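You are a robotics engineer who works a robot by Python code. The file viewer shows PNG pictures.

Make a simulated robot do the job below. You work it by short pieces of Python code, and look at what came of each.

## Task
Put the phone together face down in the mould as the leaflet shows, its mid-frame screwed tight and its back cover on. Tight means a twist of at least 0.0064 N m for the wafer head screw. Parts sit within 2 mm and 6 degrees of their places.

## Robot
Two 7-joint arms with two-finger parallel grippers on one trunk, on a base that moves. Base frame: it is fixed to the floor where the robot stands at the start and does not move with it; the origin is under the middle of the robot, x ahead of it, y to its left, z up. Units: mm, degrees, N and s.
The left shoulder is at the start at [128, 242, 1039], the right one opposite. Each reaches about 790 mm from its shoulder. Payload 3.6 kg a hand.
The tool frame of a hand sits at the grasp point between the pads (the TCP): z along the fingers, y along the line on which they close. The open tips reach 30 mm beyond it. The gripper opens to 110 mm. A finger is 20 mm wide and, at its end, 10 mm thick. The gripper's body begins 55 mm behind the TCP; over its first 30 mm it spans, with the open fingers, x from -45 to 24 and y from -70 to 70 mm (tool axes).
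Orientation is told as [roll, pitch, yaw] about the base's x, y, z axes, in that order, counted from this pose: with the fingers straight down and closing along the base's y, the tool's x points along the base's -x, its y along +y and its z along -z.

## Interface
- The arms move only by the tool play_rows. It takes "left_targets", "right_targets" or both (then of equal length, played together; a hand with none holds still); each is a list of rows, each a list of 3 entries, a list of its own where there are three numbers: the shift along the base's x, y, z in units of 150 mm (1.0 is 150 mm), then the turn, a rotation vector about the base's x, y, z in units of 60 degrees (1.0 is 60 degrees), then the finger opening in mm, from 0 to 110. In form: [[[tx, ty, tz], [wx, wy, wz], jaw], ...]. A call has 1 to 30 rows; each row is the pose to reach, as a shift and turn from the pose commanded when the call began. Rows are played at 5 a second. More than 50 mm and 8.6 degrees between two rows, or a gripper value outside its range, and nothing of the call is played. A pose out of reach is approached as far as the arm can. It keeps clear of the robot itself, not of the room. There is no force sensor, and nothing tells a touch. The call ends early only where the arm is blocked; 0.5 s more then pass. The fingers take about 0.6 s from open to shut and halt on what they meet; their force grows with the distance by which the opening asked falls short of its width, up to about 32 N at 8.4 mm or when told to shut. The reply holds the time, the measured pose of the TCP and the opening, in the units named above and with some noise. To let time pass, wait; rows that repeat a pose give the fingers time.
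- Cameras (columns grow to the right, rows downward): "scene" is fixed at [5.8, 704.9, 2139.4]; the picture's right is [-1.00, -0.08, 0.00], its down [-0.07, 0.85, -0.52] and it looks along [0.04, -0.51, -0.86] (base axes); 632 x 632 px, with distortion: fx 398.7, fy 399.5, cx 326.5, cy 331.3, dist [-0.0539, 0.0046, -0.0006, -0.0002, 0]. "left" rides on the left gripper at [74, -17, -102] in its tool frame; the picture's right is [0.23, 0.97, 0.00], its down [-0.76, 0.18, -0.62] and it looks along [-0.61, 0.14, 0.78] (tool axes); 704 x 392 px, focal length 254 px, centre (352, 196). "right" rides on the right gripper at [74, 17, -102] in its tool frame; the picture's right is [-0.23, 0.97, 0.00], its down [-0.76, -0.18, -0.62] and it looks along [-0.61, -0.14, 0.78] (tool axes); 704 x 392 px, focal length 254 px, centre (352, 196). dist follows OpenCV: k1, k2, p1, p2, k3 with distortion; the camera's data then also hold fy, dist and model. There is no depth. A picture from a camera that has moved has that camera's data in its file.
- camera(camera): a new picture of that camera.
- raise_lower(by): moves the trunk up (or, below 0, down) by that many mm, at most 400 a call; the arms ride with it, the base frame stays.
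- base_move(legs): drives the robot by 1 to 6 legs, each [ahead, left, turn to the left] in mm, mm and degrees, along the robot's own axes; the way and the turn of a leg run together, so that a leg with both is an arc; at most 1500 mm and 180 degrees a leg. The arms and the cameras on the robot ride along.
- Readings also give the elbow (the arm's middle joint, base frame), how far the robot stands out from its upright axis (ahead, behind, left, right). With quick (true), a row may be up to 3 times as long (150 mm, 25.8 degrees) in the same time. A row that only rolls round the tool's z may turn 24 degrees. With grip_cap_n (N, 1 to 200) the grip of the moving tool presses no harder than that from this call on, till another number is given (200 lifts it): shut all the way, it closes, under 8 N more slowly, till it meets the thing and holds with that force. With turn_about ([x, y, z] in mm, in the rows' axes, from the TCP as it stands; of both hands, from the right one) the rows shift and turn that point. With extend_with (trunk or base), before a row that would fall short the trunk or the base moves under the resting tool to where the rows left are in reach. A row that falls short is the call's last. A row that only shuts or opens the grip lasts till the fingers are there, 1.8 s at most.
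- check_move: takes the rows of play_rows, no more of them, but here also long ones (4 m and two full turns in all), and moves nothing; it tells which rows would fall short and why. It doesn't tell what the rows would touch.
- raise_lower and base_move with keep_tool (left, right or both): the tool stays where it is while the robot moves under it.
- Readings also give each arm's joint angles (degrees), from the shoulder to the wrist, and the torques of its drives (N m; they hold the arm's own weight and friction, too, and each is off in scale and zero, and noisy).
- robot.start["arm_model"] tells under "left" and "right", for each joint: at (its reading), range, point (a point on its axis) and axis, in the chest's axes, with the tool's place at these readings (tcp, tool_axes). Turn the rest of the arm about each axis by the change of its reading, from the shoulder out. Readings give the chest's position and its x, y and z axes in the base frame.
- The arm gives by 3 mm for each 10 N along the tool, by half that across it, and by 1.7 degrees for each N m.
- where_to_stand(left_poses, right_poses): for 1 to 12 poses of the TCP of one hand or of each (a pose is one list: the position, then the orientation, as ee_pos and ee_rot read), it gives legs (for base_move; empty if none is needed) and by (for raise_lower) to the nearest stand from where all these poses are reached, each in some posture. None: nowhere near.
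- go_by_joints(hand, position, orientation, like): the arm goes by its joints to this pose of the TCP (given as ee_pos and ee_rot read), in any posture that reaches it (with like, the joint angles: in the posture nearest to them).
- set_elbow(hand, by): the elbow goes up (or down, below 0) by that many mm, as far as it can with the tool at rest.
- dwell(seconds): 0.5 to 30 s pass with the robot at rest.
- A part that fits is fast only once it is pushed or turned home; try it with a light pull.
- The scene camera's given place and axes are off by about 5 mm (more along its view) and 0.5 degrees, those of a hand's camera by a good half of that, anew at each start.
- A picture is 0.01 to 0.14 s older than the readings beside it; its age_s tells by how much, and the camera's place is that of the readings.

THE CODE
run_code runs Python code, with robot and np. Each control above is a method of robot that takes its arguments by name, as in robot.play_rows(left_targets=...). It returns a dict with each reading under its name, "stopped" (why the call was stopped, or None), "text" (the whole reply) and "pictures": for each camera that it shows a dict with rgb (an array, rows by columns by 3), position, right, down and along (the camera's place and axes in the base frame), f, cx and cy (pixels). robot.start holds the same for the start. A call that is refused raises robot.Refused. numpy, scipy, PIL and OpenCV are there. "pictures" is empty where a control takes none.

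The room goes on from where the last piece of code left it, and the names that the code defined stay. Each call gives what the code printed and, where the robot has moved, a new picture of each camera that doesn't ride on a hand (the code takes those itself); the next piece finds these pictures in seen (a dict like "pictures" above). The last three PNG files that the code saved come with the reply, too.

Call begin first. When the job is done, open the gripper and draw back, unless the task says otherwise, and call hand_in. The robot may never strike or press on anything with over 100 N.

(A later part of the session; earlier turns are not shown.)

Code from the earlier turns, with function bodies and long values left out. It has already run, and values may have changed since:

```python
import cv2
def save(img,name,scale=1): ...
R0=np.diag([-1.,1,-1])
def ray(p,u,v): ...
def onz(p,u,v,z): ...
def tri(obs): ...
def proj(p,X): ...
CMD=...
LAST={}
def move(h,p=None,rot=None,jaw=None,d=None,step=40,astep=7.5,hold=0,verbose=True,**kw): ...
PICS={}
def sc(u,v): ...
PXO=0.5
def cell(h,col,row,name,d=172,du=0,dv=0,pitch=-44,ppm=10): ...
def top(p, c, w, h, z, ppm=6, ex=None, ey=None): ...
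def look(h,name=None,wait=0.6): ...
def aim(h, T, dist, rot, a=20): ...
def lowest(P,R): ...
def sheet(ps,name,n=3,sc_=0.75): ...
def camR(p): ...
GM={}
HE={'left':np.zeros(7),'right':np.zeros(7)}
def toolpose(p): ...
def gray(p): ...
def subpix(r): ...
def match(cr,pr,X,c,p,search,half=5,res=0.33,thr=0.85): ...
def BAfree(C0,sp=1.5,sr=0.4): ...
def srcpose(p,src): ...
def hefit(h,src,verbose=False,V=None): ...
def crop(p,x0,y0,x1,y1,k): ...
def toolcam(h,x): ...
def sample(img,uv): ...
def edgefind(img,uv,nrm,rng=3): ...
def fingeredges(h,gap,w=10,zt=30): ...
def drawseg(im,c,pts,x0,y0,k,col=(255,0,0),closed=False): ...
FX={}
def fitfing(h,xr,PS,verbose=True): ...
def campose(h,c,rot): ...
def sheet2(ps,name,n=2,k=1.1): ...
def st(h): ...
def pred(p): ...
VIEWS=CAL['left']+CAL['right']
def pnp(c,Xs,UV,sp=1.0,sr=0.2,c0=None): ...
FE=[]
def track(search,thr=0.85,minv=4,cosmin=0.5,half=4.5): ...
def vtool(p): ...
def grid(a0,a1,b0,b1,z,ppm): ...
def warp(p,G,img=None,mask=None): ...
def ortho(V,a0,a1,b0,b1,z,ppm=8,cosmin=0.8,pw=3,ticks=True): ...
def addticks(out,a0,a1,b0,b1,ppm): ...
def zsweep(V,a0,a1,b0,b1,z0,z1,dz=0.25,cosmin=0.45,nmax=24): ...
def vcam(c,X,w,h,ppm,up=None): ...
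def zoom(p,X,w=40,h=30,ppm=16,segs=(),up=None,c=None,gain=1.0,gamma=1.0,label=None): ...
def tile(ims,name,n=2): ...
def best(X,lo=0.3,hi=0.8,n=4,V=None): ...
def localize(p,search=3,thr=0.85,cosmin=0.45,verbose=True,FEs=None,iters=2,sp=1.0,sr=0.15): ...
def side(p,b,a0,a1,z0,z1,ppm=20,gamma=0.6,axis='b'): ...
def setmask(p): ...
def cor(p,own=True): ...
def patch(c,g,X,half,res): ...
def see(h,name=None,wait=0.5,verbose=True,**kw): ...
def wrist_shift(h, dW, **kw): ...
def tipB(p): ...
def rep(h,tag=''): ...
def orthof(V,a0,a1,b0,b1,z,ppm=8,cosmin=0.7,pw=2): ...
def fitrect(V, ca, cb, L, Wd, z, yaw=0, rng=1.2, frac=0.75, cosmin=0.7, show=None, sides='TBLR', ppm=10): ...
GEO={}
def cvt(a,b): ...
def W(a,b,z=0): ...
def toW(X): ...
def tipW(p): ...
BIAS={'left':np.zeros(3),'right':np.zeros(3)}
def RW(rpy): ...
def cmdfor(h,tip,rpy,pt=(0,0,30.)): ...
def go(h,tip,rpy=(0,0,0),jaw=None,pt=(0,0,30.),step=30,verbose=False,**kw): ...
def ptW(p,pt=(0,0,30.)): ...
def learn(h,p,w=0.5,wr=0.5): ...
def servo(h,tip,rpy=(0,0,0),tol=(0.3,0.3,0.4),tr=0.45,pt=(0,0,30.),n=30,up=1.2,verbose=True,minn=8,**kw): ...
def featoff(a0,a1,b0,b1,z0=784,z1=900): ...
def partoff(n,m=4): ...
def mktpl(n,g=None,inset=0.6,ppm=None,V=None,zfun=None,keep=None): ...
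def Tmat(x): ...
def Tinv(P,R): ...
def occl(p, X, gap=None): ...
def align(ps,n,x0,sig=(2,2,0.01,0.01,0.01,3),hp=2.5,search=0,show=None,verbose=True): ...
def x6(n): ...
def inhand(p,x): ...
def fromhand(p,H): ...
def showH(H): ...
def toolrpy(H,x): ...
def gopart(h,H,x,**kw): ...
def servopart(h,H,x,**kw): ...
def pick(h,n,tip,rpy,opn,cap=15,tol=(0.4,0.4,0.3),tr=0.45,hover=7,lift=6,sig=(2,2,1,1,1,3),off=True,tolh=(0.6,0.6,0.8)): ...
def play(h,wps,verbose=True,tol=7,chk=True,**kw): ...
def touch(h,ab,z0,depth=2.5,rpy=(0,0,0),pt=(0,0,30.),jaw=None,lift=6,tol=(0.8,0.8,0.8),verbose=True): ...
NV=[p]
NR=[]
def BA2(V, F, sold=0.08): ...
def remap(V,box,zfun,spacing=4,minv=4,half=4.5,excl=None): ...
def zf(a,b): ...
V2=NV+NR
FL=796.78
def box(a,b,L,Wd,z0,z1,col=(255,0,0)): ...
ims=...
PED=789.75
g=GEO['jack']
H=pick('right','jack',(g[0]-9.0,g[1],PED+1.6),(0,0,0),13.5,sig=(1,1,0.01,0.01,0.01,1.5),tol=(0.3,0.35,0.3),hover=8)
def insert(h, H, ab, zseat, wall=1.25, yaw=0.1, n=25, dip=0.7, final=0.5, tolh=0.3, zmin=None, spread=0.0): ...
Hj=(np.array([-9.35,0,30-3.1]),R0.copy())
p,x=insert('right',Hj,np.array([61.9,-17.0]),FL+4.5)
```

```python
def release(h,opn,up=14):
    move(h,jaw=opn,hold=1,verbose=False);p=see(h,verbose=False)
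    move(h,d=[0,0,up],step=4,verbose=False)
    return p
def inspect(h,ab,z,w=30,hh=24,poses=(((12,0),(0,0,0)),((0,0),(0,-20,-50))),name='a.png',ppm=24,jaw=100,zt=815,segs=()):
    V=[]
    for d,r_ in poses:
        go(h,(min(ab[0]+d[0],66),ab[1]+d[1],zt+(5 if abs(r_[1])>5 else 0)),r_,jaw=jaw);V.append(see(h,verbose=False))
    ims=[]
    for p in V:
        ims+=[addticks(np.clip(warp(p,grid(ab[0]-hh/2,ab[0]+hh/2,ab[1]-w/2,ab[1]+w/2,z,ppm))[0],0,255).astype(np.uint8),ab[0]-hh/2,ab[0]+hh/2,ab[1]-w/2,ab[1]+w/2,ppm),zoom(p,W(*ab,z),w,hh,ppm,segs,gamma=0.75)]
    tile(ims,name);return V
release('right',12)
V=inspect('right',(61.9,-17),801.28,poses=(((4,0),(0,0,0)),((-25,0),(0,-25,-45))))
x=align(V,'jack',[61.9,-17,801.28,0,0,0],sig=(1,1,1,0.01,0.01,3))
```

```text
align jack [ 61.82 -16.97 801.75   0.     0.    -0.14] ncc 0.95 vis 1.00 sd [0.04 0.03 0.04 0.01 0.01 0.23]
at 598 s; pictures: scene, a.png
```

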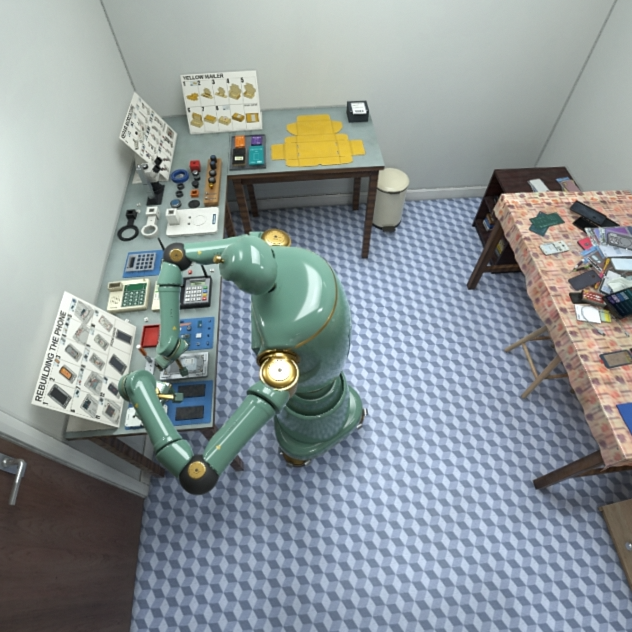

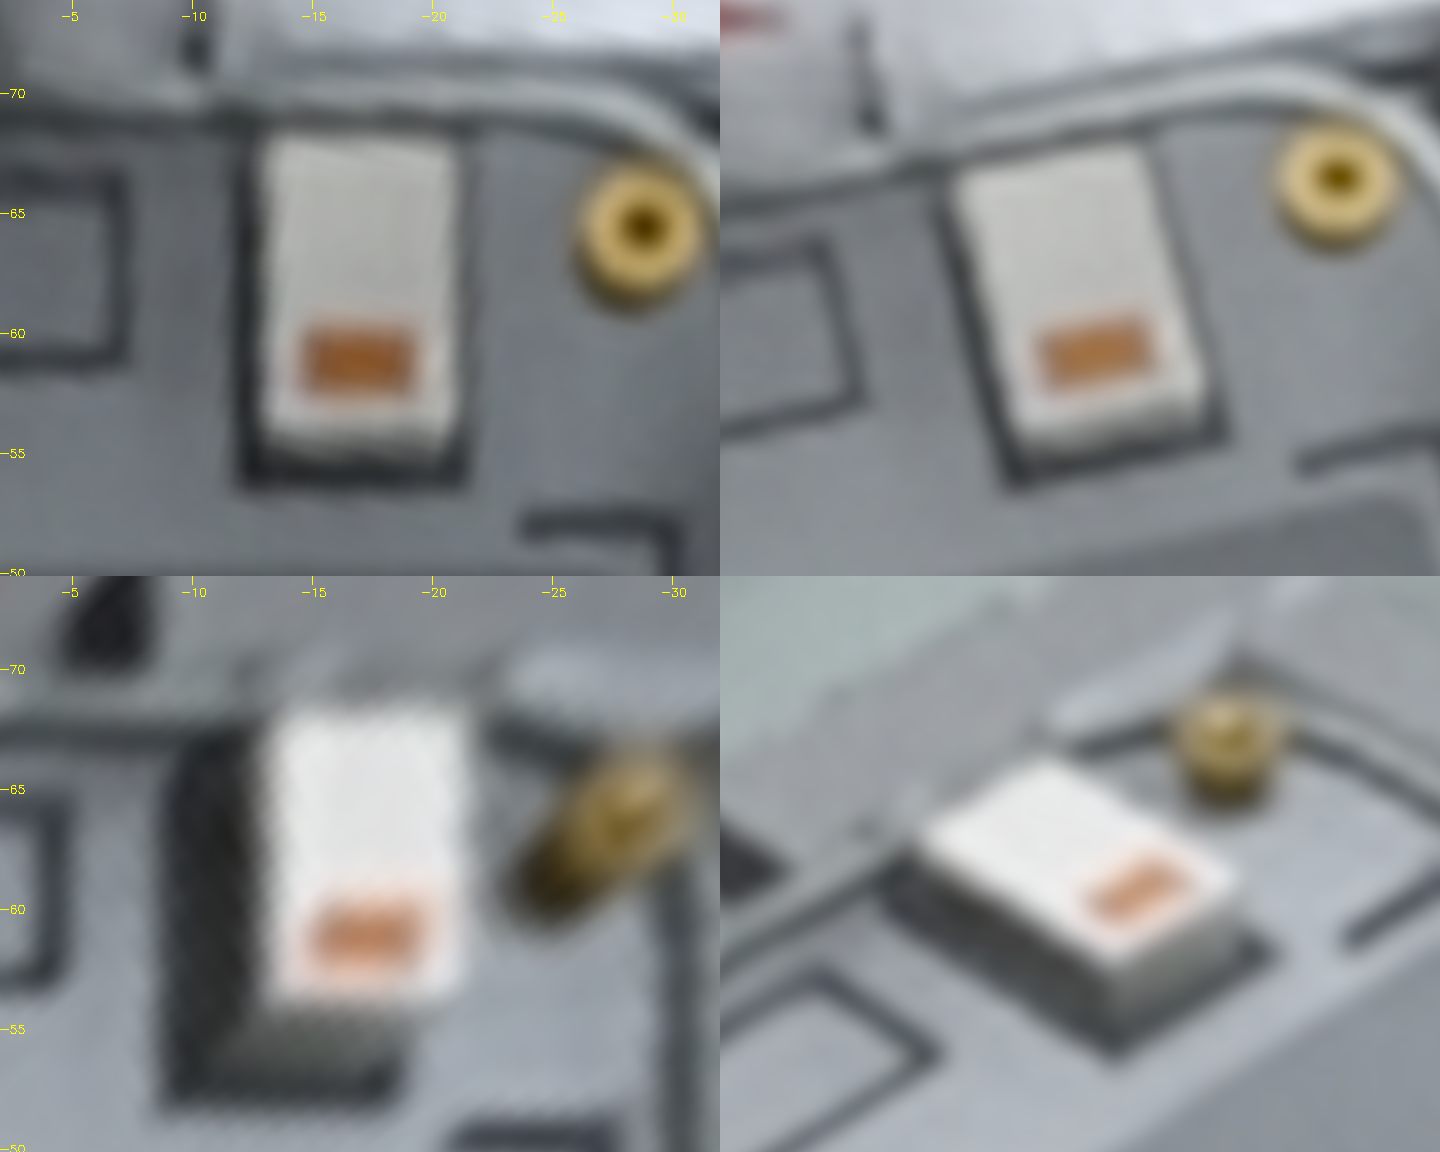

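```python
def press(h,ab,z0,depths=(0.8,2,4,6),rpy=(0,0,0),pt=(0,0,30.),jaw=0,lift=8,tol=(0.5,0.5,0.8),back=True):
    go(h,(*ab,z0+lift),rpy,pt=pt,jaw=jaw)
    servo(h,np.array([*ab,z0+2.2]),rpy,pt=pt,tol=tol,tr=0.6,verbose=False);out=[]
    for d in depths:
        go(h,(*ab,z0-d),rpy,pt=pt,step=1.5,tol=d+7);p=see(h,verbose=False);w=ptW(p,pt);out.append(w)
        print('  press %.1f'%d,w[:2],'z-FL %.2f'%(w[2]-FL),'rpy',tipW(p)[1])
    if back:
        go(h,(*ab,z0-0.8),rpy,pt=pt,step=2,tol=9);p=see(h,verbose=False);w=ptW(p,pt);print('  eased',w[:2],'z-FL %.2f'%(w[2]-FL))
    go(h,(*ab,z0+lift),rpy,pt=pt,step=5)
    return w
go('right',(58,-17,820),jaw=0)
press('right',(60,-16),801.75)
V=inspect('right',(61.9,-17),801.28,poses=(((4,0),(0,0,0)),((-25,0),(0,-25,-45))))
x=align(V,'jack',[61.9,-17,801.28,0,0,0],sig=(1,1,1,0.01,0.01,3))
```

```text
press 0.8 [ 59.74 -15.56] z-FL 4.57 rpy [-0.06  0.14  0.22]
  press 2.0 [ 59.72 -15.52] z-FL 4.41 rpy [-0.08  0.02  0.18]
  press 4.0 [ 59.64 -15.6 ] z-FL 4.36 rpy [ 0.09 -0.17  0.16]
  press 6.0 [ 59.65 -15.57] z-FL 4.21 rpy [ 0.13 -0.25  0.12]
  eased [ 59.97 -15.52] z-FL 4.90
align jack [ 61.98 -16.87 801.81   0.     0.    -0.56] ncc 0.94 vis 1.00 sd [0.04 0.03 0.04 0.01 0.01 0.23]
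at 614 s; pictures: scene, a.png
```

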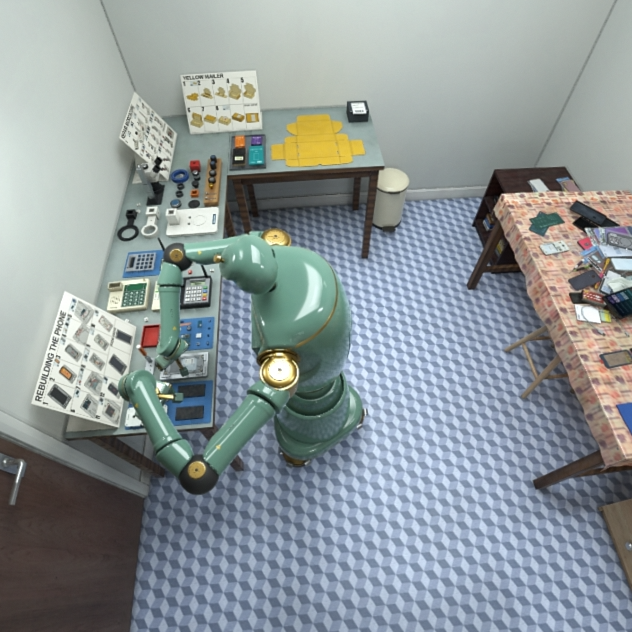

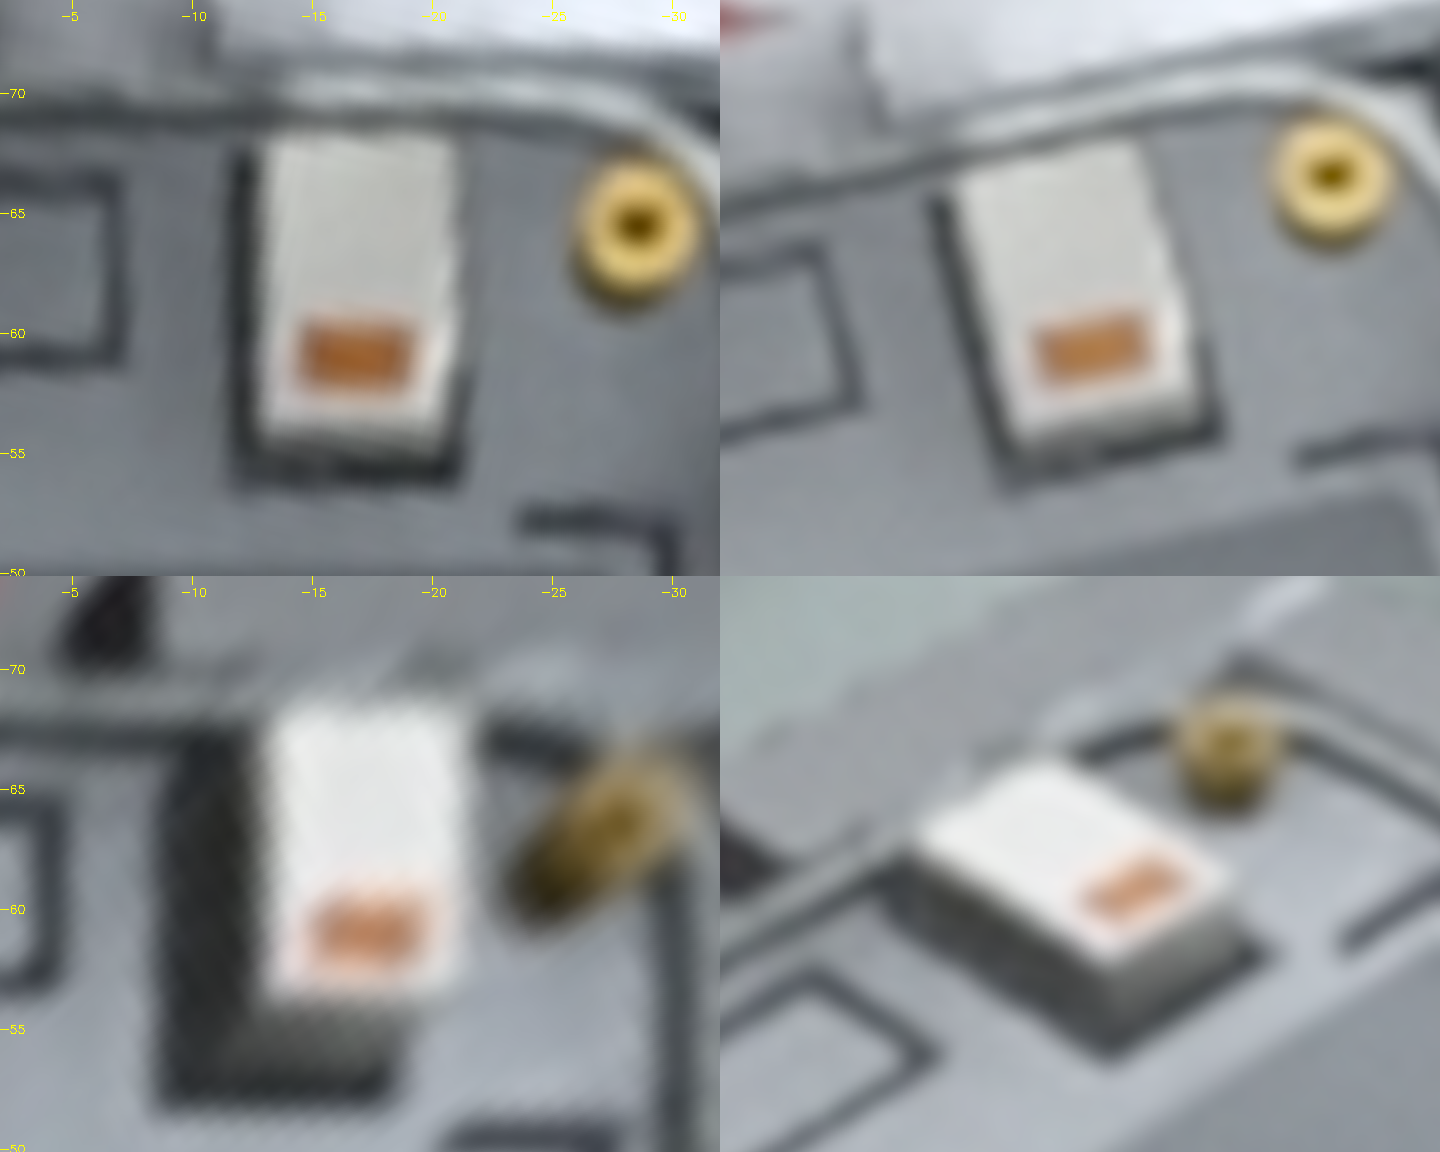

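```python
AV=VIEWS+V2;AC=[cor(p) for p in AV];NEW=[];have=[]
for pr in [NR[0],NR[1],PICS['tr0'],NR[11],NV[3],PICS['cl1'],NR[10],PICS['cr6']]:
    c=cor(pr);g=cv2.cvtColor(pr['rgb'],cv2.COLOR_RGB2GRAY)
    pts=cv2.goodFeaturesToTrack(g,900,0.01,6,mask=cv2.erode(c['mask'],np.ones((17,17),np.uint8)),blockSize=5)[:,0]+PXO
    for u,v in pts:
        o,d=ray(c,u,v)
        if d[2]>-0.6: continue
        w=toW(onz(c,u,v,780))
        if w[0]>-122 and w[1]<245: continue
        X=onz(c,u,v,0)
        if have and np.linalg.norm(np.array(have)-X,axis=1).min()<85: continue
        have.append(X);NEW.append(dict(X=X,ref=pr,uv=np.array([u,v])))
print(len(NEW));FLO=[]
for f in NEW:
    cr=cor(f['ref']);ob=[]
    for k,(p,c) in enumerate(zip(AV,AC)):
        if p is f['ref']: ob.append((k,f['uv']));continue
        d=f['X']-c['position']
        if d@c['along']<100: continue
        uv=proj(c,f['X'])
        if not(0<uv[0]<704 and 0<uv[1]<330): continue
        w=toW(onz(c,*uv,780))
        if w[0]>-120 and w[1]<243: continue
        m=match(cr,f['ref'],f['X'],c,p,12,half=30,res=2,thr=0.9)
        if m is not None: ob.append((k,m[0]))
    if len(ob)>=5:
        X,e=tri([(AC[k],*uv) for k,uv in ob]);f['X3']=X;f['o']=ob;f['e']=np.median(e);FLO.append(f)
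X3=np.array([f['X3'] for f in FLO]);print(len(FLO),np.percentile(X3[:,2],[10,50,90]),np.median([f['e'] for f in FLO]))
zfl=np.median(X3[:,2])
for f in FLO:
    Ps=np.array([onz(AC[k],*uv,zfl) for k,uv in f['o']]);X=np.median(Ps,0)
    good=[(AV[k],uv) for k,uv in f['o'] if np.linalg.norm(proj(AC[k],X)-uv)<0.45]
    if len(good)>=4:
        dd=np.array([cor(v)['position']-X for v,_ in good]);ds=np.linalg.norm(dd,axis=1)
        FE.append(dict(X=X,obs=[1],views=good,dist=ds,dirs=dd/ds[:,None],sc=6))
print(sum('sc' in f for f in FE))
def localize(p,search=3,thr=0.85,cosmin=0.45,verbose=True,FEs=None,iters=2,sp=1.0,sr=0.15):
    c0=pred(p);p.pop('vis',None)
    for it in range(iters):
        c=cor(p);Xs=[];UV=[]
        for f in (FEs or FE):
            if not f['obs'] or f.get('off'): continue
            d=c['position']-f['X']
            if d[2]/np.linalg.norm(d)<cosmin or -d@c['along']<30: continue
            uv=proj(c,f['X'])
            if not(0<uv[0]<704 and 0<uv[1]<330): continue
            sc_=f.get('sc',1)
            if sc_>1:
                w=toW(onz(c,*uv,780))
                if w[0]>-120 and w[1]<243: continue
            if 'dirs' not in f:
                f['views']=[(VIEWS[k],uv_) for k,uv_ in f['obs'] if np.linalg.norm(proj(cor(VIEWS[k]),f['X'])-uv_)<0.4] or [(f['ref'],f['uv'])]
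                dd=np.array([cor(v)['position']-f['X'] for v,_ in f['views']]);f['dist']=np.linalg.norm(dd,axis=1);f['dirs']=dd/f['dist'][:,None]
            k=np.argmax(f['dirs']@(d/np.linalg.norm(d))-f['dist']/3000/sc_);v=f['views'][k][0]
            m=match(cor(v),v,f['X'],c,p,(search if it==0 else 1.5)*min(sc_,4),thr=thr,half=4.5*sc_,res=0.33*sc_)
            if m is not None: Xs.append(f['X']);UV.append(m[0])
        if len(Xs)<4:
            if verbose: print('localize: only',len(Xs))
            return None
        P,R,e,x,sd=pnp(c0,np.array(Xs),np.array(UV),sp,sr);p['vis']=(P,R,c0['f'])
    p['loc']=(len(Xs),np.median(e),x,sd);p['locpts']=(np.array(Xs),np.array(UV),e)
    if verbose: print('loc n',len(Xs),'inl',(e<0.5).sum(),'e %.2f'%np.median(e),'x',x,'sd',sd[3:])
    return p
print(featoff(50,73,-26,-8,790,810))
for n in ['g_jack0','g_jack1','g_jack2']:
    localize(PICS[n]);print(tipW(PICS[n]))
```

```text
112
56 [-4.56  0.29  5.04] 0.7324999999999999
55
8
loc n 30 inl 22 e 0.35 x [ 0.08  0.07  0.06  0.03 -0.06 -0.99] sd [0.13 0.16 0.12]
(array([ -92.29, -161.92,  791.52]), array([-0.04, -0.17, -0.25]))
loc n 35 inl 24 e 0.30 x [-0.06 -0.01  0.    0.44 -0.17  0.37] sd [0.11 0.1  0.08]
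(array([ -92.44, -161.52,  791.26]), array([-0.05, -0.01, -0.25]))
loc n 35 inl 26 e 0.27 x [-0.05  0.06  0.06 -0.2  -0.26 -1.41] sd [0.11 0.08 0.08]
(array([ -92.23, -161.43,  797.44]), array([-0.06, -0.  , -0.26]))
at 614 s; pictures: none, as the robot has not moved
```

```python
def pick2(h,n,tip,rpy,opn,cap=15,tol=(0.3,0.35,0.25),hover=8,lift=6,tr=0.5,chk=True):
    tip=np.array(tip,float);g=GEO[n]
    go(h,tip+[0,0,25],rpy,jaw=opn)
    p=servo(h,tip+[0,0,hover],rpy,tol=(0.6,0.6,0.8),tr=0.6,verbose=False)
    p=servo(h,tip,rpy,tol=tol,tr=tr);PICS['g_'+n+'0']=p
    partoff(n,3)
    move(h,jaw=0,grip_cap_n=cap,hold=3,verbose=False)
    p1=see(h,'g_'+n+'1')
    H0=inhand(p,x6(n));H1=inhand(p1,x6(n));showH(H0);showH(H1)
    move(h,d=[0,0,lift],step=2,verbose=False)
    p2=see(h,'g_'+n+'2')
    tile([zoom(q,vtool(q)[0]+vtool(q)[1]@H1[0],26,26,20,gamma=0.6) for q in(p,p1,p2)],'a.png',3)
    return H0,H1
GEO['fcam'][:]=[-82.95,-125.97,6.5,6.5,0,792.35]
g=GEO['fcam']
go('right',(0,-60,840),jaw=12)
H0,H1=pick2('right','fcam',(g[0]-10.55,g[1],PED+1.1),(0,0,0),11)
```

```text
servo right tries 7 ok True at [ -93.32 -126.25  791.05] err [ 0.18 -0.28  0.2 ] rot [-0.2  -0.19 -0.09] gap 11.0 n 25 sd [0.09 0.1  0.09]
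see tip [ -93.09 -126.01  790.81] rpy [ 0.02 -0.09 -0.06] | read [ -92.74 -125.56  792.5 ] gap 0.0 | n 30 e 0.30 [0.07 0.08 0.07]
in hand [-10.37   0.3   -1.28] [0.23 0.15 0.09]
in hand [-10.14   0.05  -1.52] [-0.02  0.09  0.06]
see tip [ -93.77 -125.63  796.94] rpy [ 0.02 -0.11 -0.08] | read [ -93.95 -126.42  797.1 ] gap 0.0 | n 30 e 0.29 [0.08 0.08 0.08]
at 633 s; pictures: scene, a.png
```

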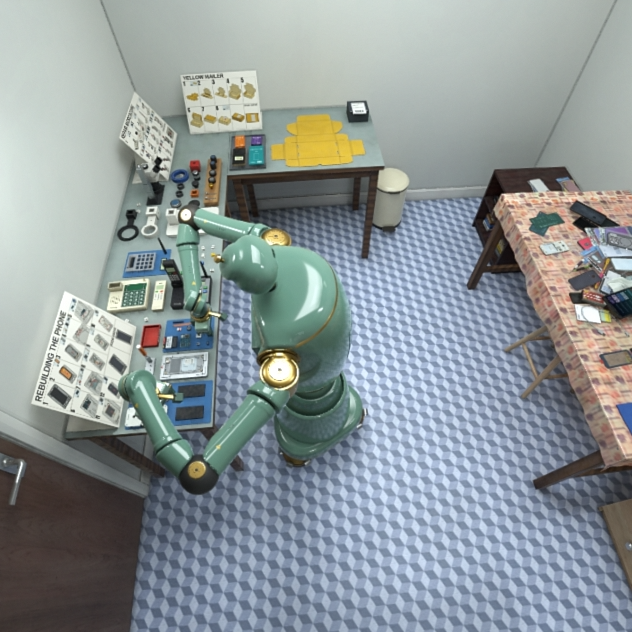

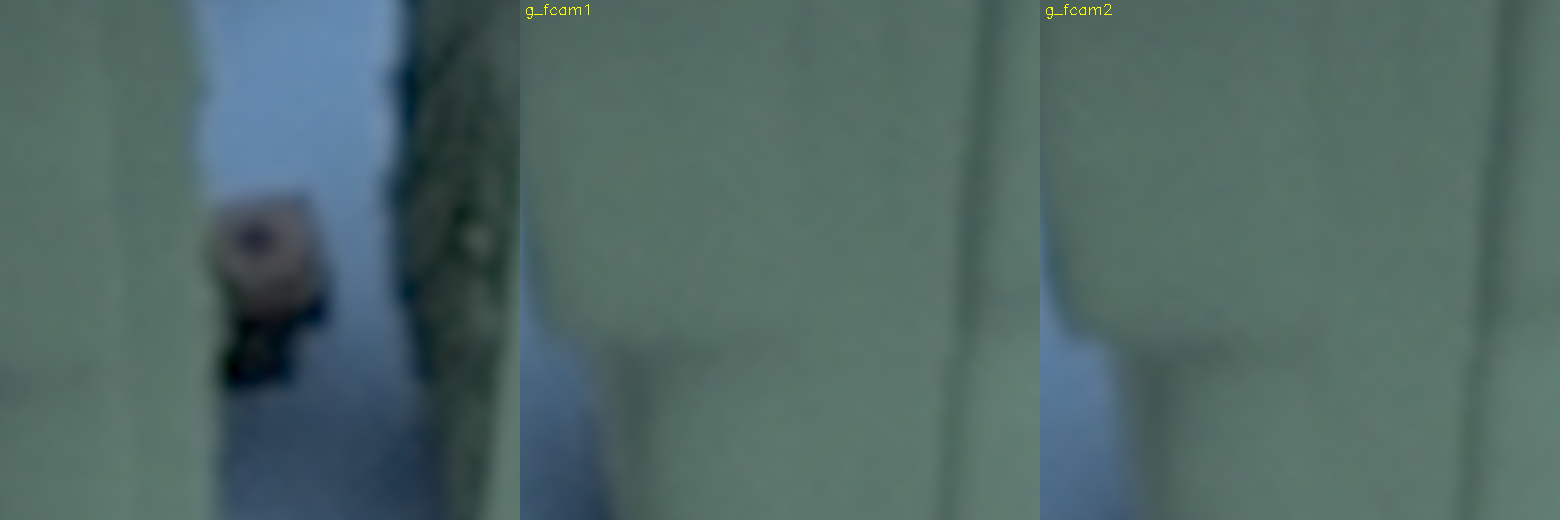

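```python
move('right',d=[0,0,20],verbose=False);move('right',jaw=100,verbose=False)
go('right',(-50,-126,825));p=see('right')
save(p['rgb'][:260],'a.png',2)
go('right',(0,-126,850));p2=see('right')
save(p2['rgb'][:260],'b.png',2)
```

```text
see tip [ -49.88 -124.97  824.21] rpy [-0.06 -0.16  0.09] | read [ -49.99 -125.34  824.3 ] gap 100.2 | n 103 e 0.21 [0.05 0.04 0.05]
see tip [   0.07 -124.52  849.13] rpy [-0.08 -0.33  0.02] | read [   0.66 -126.07  849.2 ] gap 100.2 | n 165 e 0.19 [0.05 0.04 0.05]
at 637 s; pictures: scene, a.png, b.png
```

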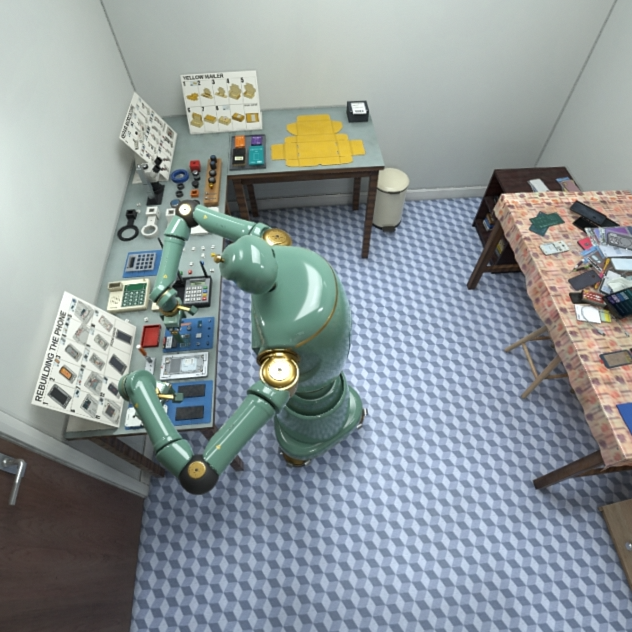

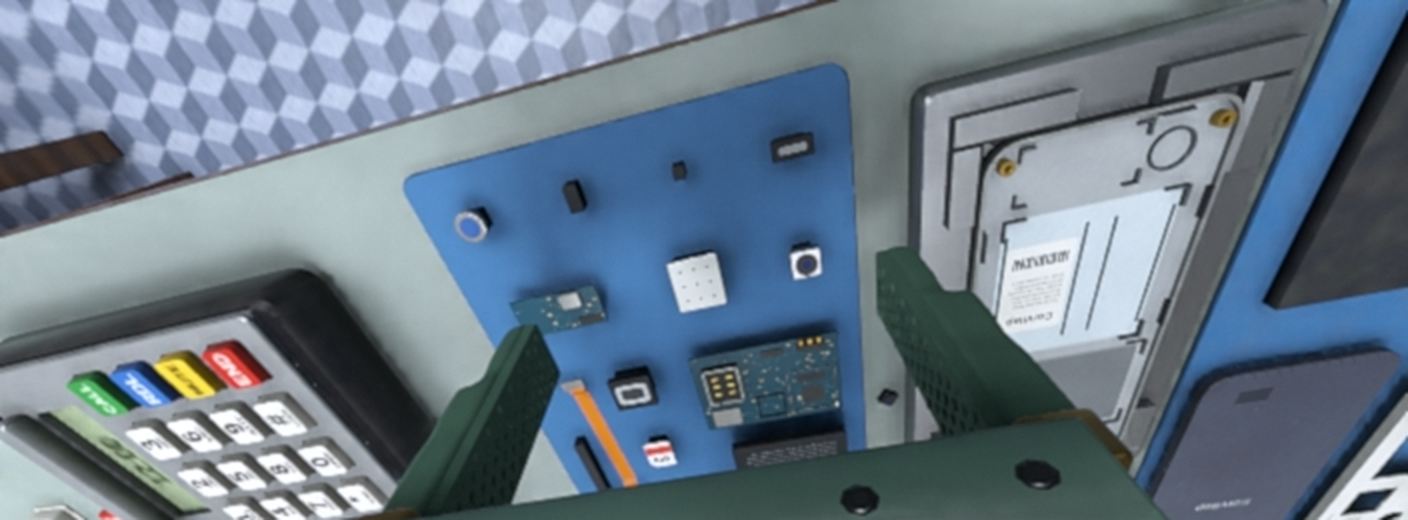

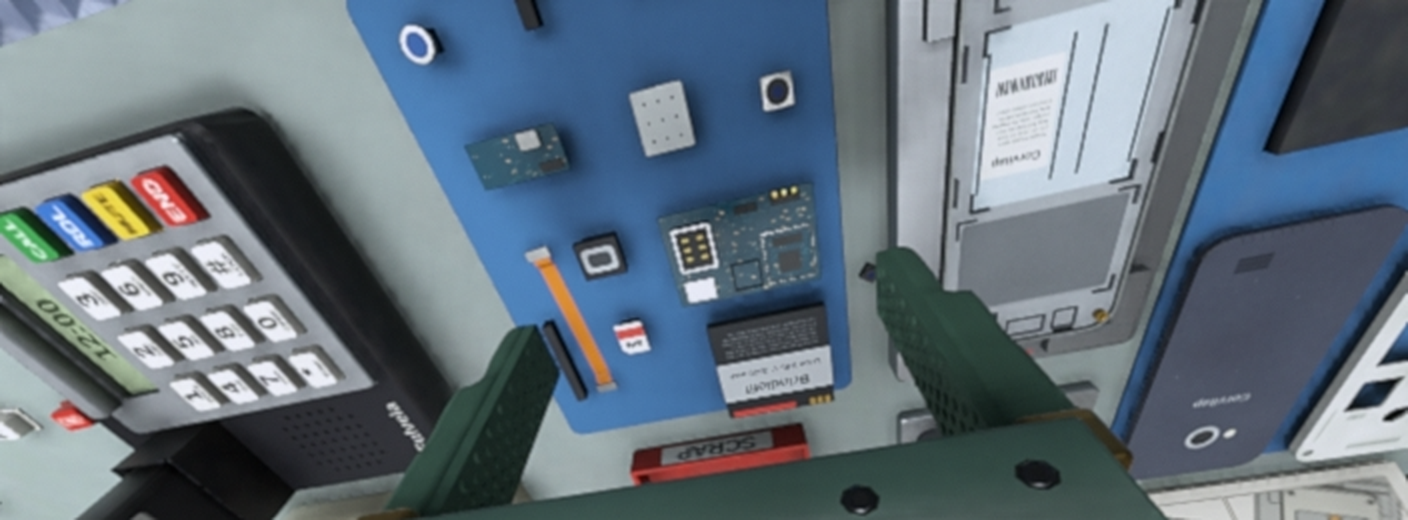

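```python
X=onz(cor(p),887/2,397/2,782);w=toW(X);print(w)
V=[]
for t,r_ in [((w[0]+35,w[1]-15,812),(0,0,0)),((w[0]+25,w[1]-10,812),(0,-30,0)),((w[0]+10,w[1]-25,812),(0,-25,-45)),((w[0]+25,w[1]+10,812),(0,-20,25))]:
    go('right',t,r_,jaw=110);V.append(see('right'))
tile([zoom(q,W(w[0],w[1],781.5),22,22,30,gamma=0.55) for q in V],'a.png')
save(ortho(V[:1],w[0]-25,w[0]+25,-85,-40,782.5,18,cosmin=0.3),'b.png')
```

```text
[ 32.32 -60.05 782.  ]
see tip [ 67.37 -75.07 811.83] rpy [-0.06 -0.29  0.03] | read [ 67.56 -75.06 812.1 ] gap 109.7 | n 129 e 0.20 [0.03 0.03 0.04]
see tip [ 56.59 -69.52 812.27] rpy [  0.03 -30.11   0.02] | read [ 55.79 -70.17 811.92] gap 109.7 | n 98 e 0.29 [0.03 0.03 0.04]
see tip [ 42.7  -85.35 811.42] rpy [  0.16 -25.16 -44.87] | read [ 43.37 -85.91 811.56] gap 109.7 | n 119 e 0.23 [0.04 0.03 0.05]
see tip [ 56.97 -50.02 812.24] rpy [ -0.21 -20.26  25.19] | read [ 58.24 -49.93 812.46] gap 109.7 | n 77 e 0.28 [0.03 0.04 0.04]
at 646 s; pictures: scene, a.png, b.png
```

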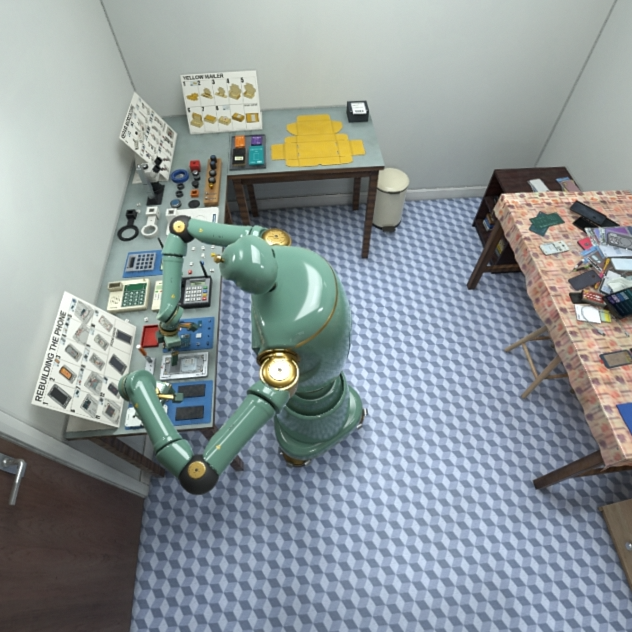

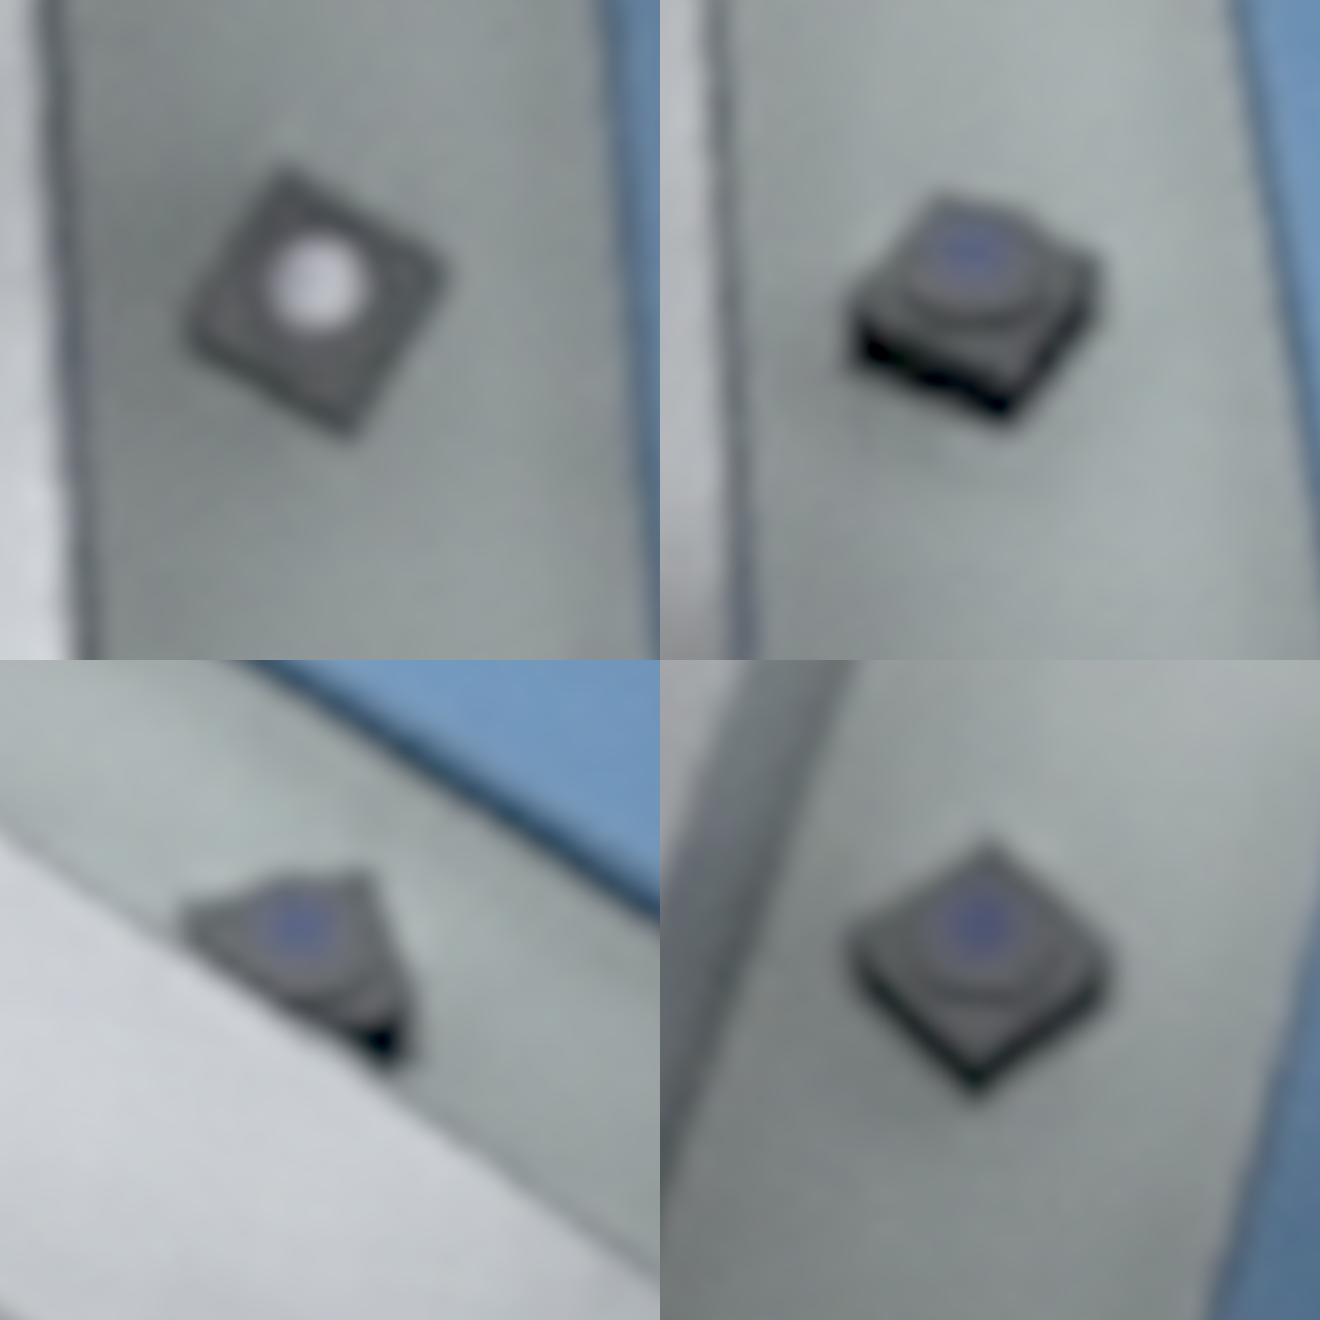

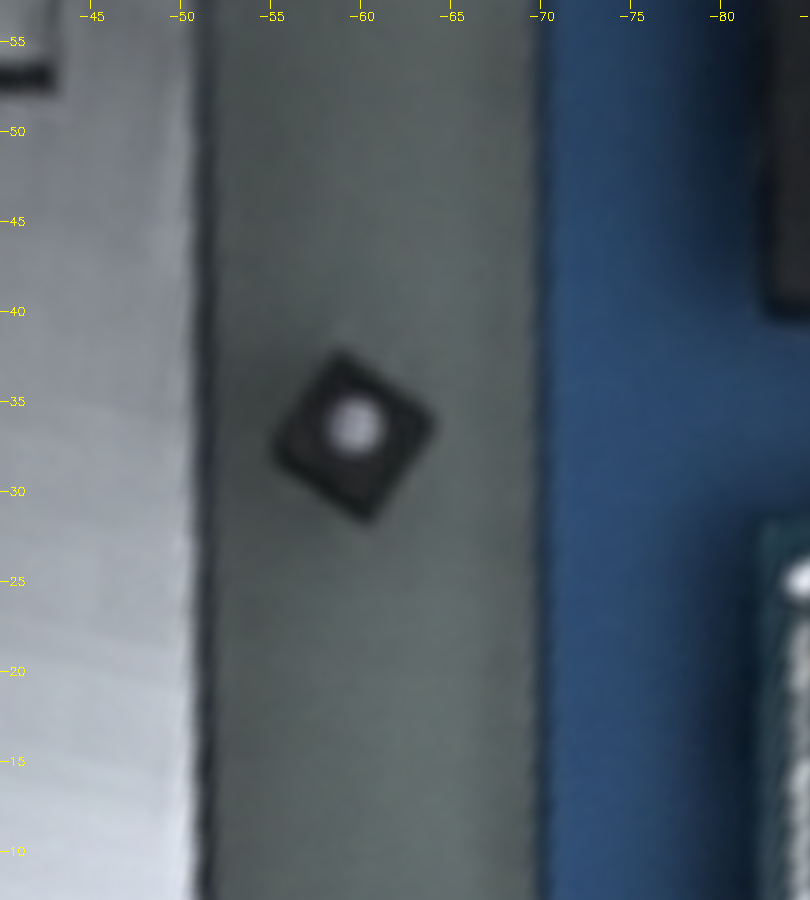

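```python
FC=np.array([33.1,-59.7])
go('right',(-20,-100,830),(0,0,0),jaw=0)
go('right',(-66,-145,810))
w,_=touch('right',(-66,-145),782.5,2.5,lift=14,tol=(0.8,0.8,1.2));MAT=w[2]
# gentle grip test on the jack's empty pedestal
go('right',(-83,-161.75,800),jaw=12)
servo('right',(-83,-161.75,786),tol=(1,0.3,0.6))
for j in [4.0,12,3.0,12,1.5,12]:
    move('right',jaw=j,hold=3,grip_cap_n=200,verbose=False);print(j,LAST['right_finger_gap'],robot.dwell(seconds=0.5)['right_finger_gap'])
go('right',(-83,-161.75,825))
go('right',(0,-62,830),(0,-8,-90),jaw=0)
CP=(10,0,30.)
servo('right',(0,-54.5,796),(0,-8,-90),pt=CP,tol=(1,0.5,1))
w,p=touch('right',(0,-54.5),781.0,3,rpy=(0,-8,-90),pt=CP,lift=16,tol=(1,0.5,1.2));TAB=w[2]
print(MAT,TAB)
save(p['rgb'][:260],'a.png',2)
```

```text
touch [ -66.17 -145.1   782.58] rpy [-0.08  0.14  0.07] aim 780.0 n 36 e 0.33
servo right tries 3 ok True at [ -82.84 -161.6   785.81] err [ 0.16  0.15 -0.19] rot [-0.05 -0.02 -0.02] gap 12.1 n 30 sd [0.08 0.07 0.07]
4.0 4.9 4.9
12 12.1 12.1
3.0 4.9 4.9
12 11.8 11.8
1.5 4.7 4.7
12 11.8 11.8
servo right tries 2 ok True at [  0.17 -54.76 796.6 ] err [ 0.17 -0.26  0.6 ] rot [-0.12 -0.34 -0.11] gap 0.0 n 63 sd [0.03 0.02 0.04]
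touch [  0.44 -54.24 780.34] rpy [  0.05  -8.29 -89.99] aim 778.0 n 44 e 0.24
782.5849335886535 780.3432440543594
at 682 s; pictures: scene, a.png
```

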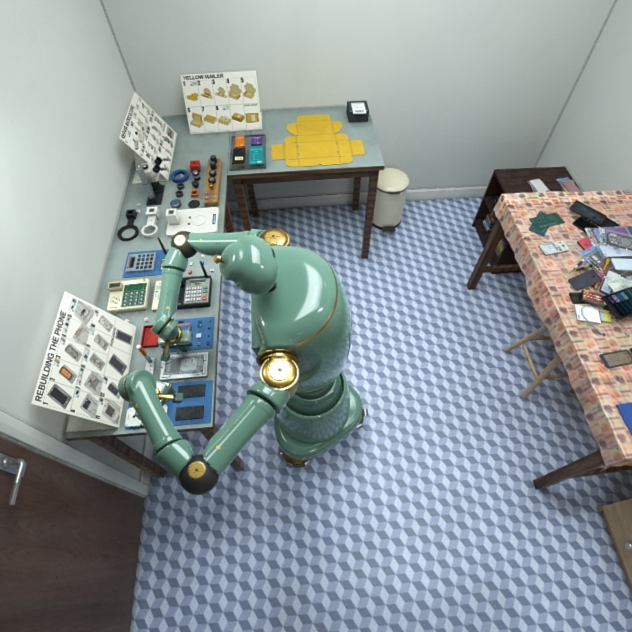

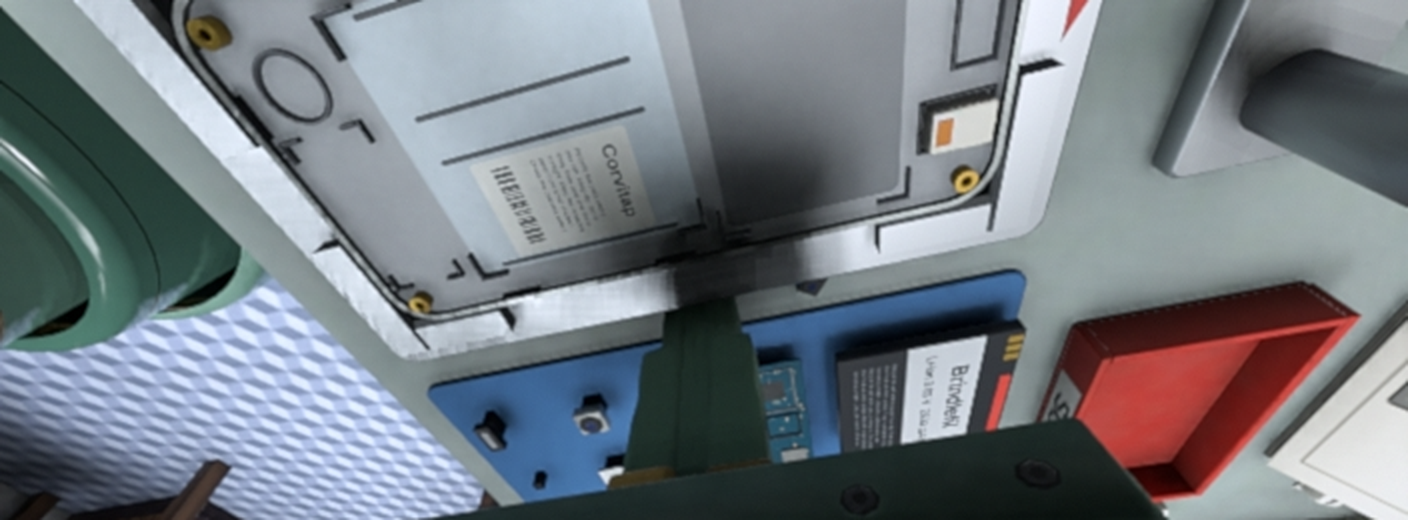

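```python
SL=(0,-8,-90)
go('right',(21,-54.5,800),SL,pt=CP,jaw=40)
servo('right',(21,-54.5,788),SL,pt=CP,tol=(0.8,0.5,0.8))
p=servo('right',(21,-54.5,780.9),SL,pt=CP,tol=(0.8,0.5,0.3))
go('right',(4,-54.5,780.7),SL,pt=CP,step=1.5);p=see('right')
go('right',(8,-54.5,781.5),SL,pt=CP,step=2)
go('right',(8,-54.5,812),SL,pt=CP,step=8)
go('right',(45,-72,812),(0,0,0),jaw=100);p=see('right');V=[p]
go('right',(35,-65,812),(0,-28,0));V.append(see('right'))
tile([ortho(V[:1],5,40,-80,-45,783.3,20,cosmin=0.3),zoom(V[1],W(21,-61,782),35,35,20,gamma=0.55)],'a.png')
```

```text
servo right tries 1 ok True at [ 20.86 -54.87 788.27] err [-0.14 -0.37  0.27] rot [-0.15  0.11 -0.03] gap 40.2 n 56 sd [0.03 0.03 0.05]
servo right tries 1 ok True at [ 20.77 -54.79 781.  ] err [-0.23 -0.29  0.1 ] rot [-0.13  0.14 -0.06] gap 40.2 n 54 sd [0.04 0.03 0.05]
see tip [  4.17 -64.31 782.56] rpy [ -0.18  -8.15 -89.98] | read [  5.3  -64.74 784.32] gap 40.2 | n 63 e 0.24 [0.04 0.02 0.04]
see tip [ 44.58 -71.61 812.47] rpy [-0.03  0.19 -0.04] | read [ 43.99 -71.35 813.  ] gap 99.8 | n 150 e 0.18 [0.03 0.03 0.03]
see tip [ 34.25 -65.11 812.77] rpy [  0.14 -27.78   0.14] | read [ 33.77 -64.86 814.96] gap 99.8 | n 120 e 0.27 [0.04 0.03 0.04]
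at 696 s; pictures: scene, a.png
```

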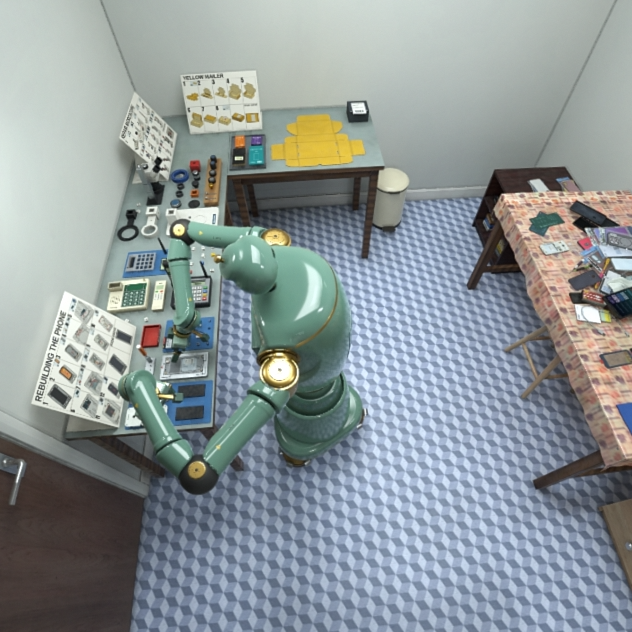

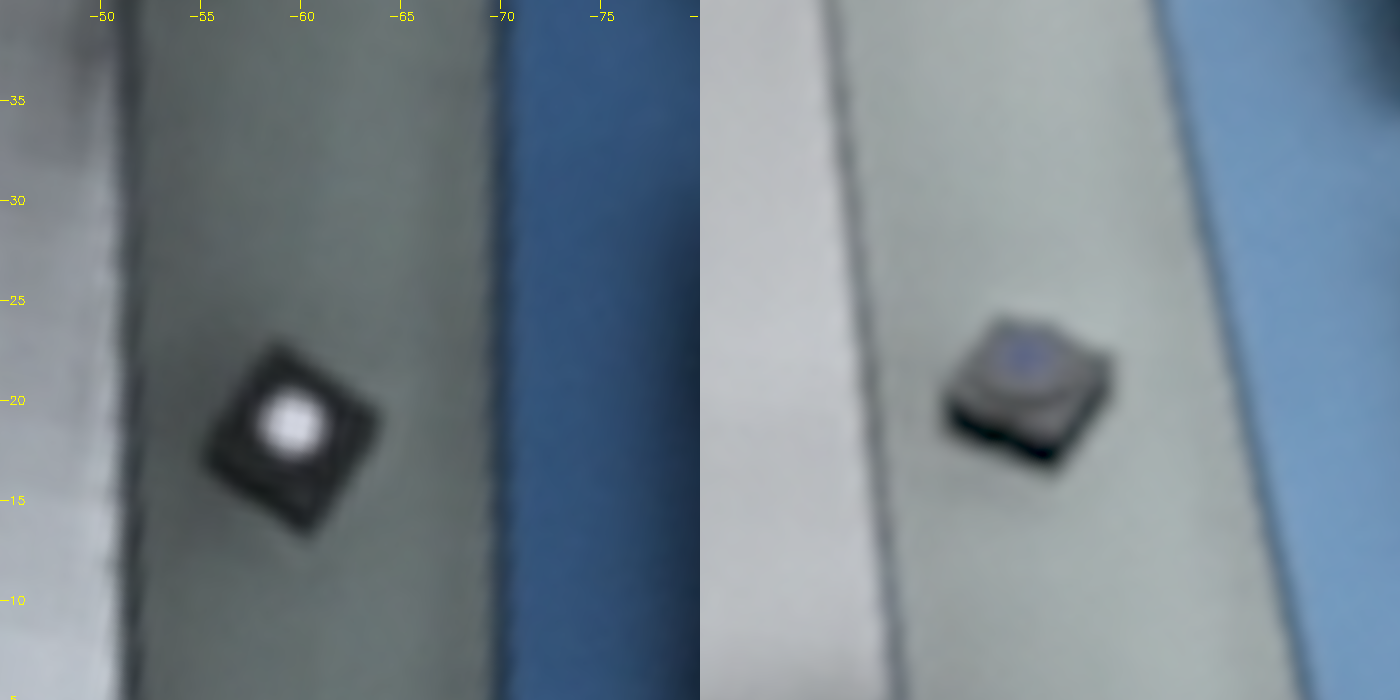

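```python
FC=np.array([18.2,-59.7])
go('right',(FC[0],-54.5,815),SL,pt=CP,jaw=14)
servo('right',(FC[0],-54.5,789),SL,pt=CP,tol=(0.6,0.5,0.8))
p0=servo('right',(FC[0],-54.5,780.8),SL,pt=CP,tol=(0.3,0.5,0.25))
move('right',jaw=7.7,hold=2,verbose=False);p1=see('right')
move('right',d=[0,0,3],step=1,verbose=False);p2=see('right')
move('right',d=[0,0,14],step=3,verbose=False);p3=see('right')
pt=(4.7,0,29.0)
tile([zoom(q,W(*ptW(q,pt)),26,26,20,gamma=0.6) for q in(p1,p2,p3)],'a.png',3)
```

```text
servo right tries 3 ok True at [ 18.51 -54.28 789.02] err [0.31 0.22 0.02] rot [-0.13  0.02  0.2 ] gap 14.0 n 56 sd [0.03 0.03 0.04]
servo right tries 1 ok True at [ 18.01 -54.06 780.68] err [-0.19  0.44 -0.12] rot [-0.09 -0.04  0.23] gap 14.0 n 52 sd [0.04 0.03 0.04]
see tip [ 17.95 -63.81 782.32] rpy [ -0.01  -8.1  -89.76] | read [ 18.1  -64.85 782.32] gap 7.4 | n 53 e 0.30 [0.04 0.03 0.04]
see tip [ 18.49 -64.33 784.81] rpy [ -0.    -8.06 -89.76] | read [ 18.99 -64.4  785.12] gap 7.4 | n 53 e 0.27 [0.03 0.03 0.04]
see tip [ 18.13 -64.65 799.24] rpy [  0.01  -8.08 -89.75] | read [ 18.18 -64.97 799.42] gap 7.4 | n 62 e 0.28 [0.04 0.03 0.05]
at 709 s; pictures: scene, a.png
```

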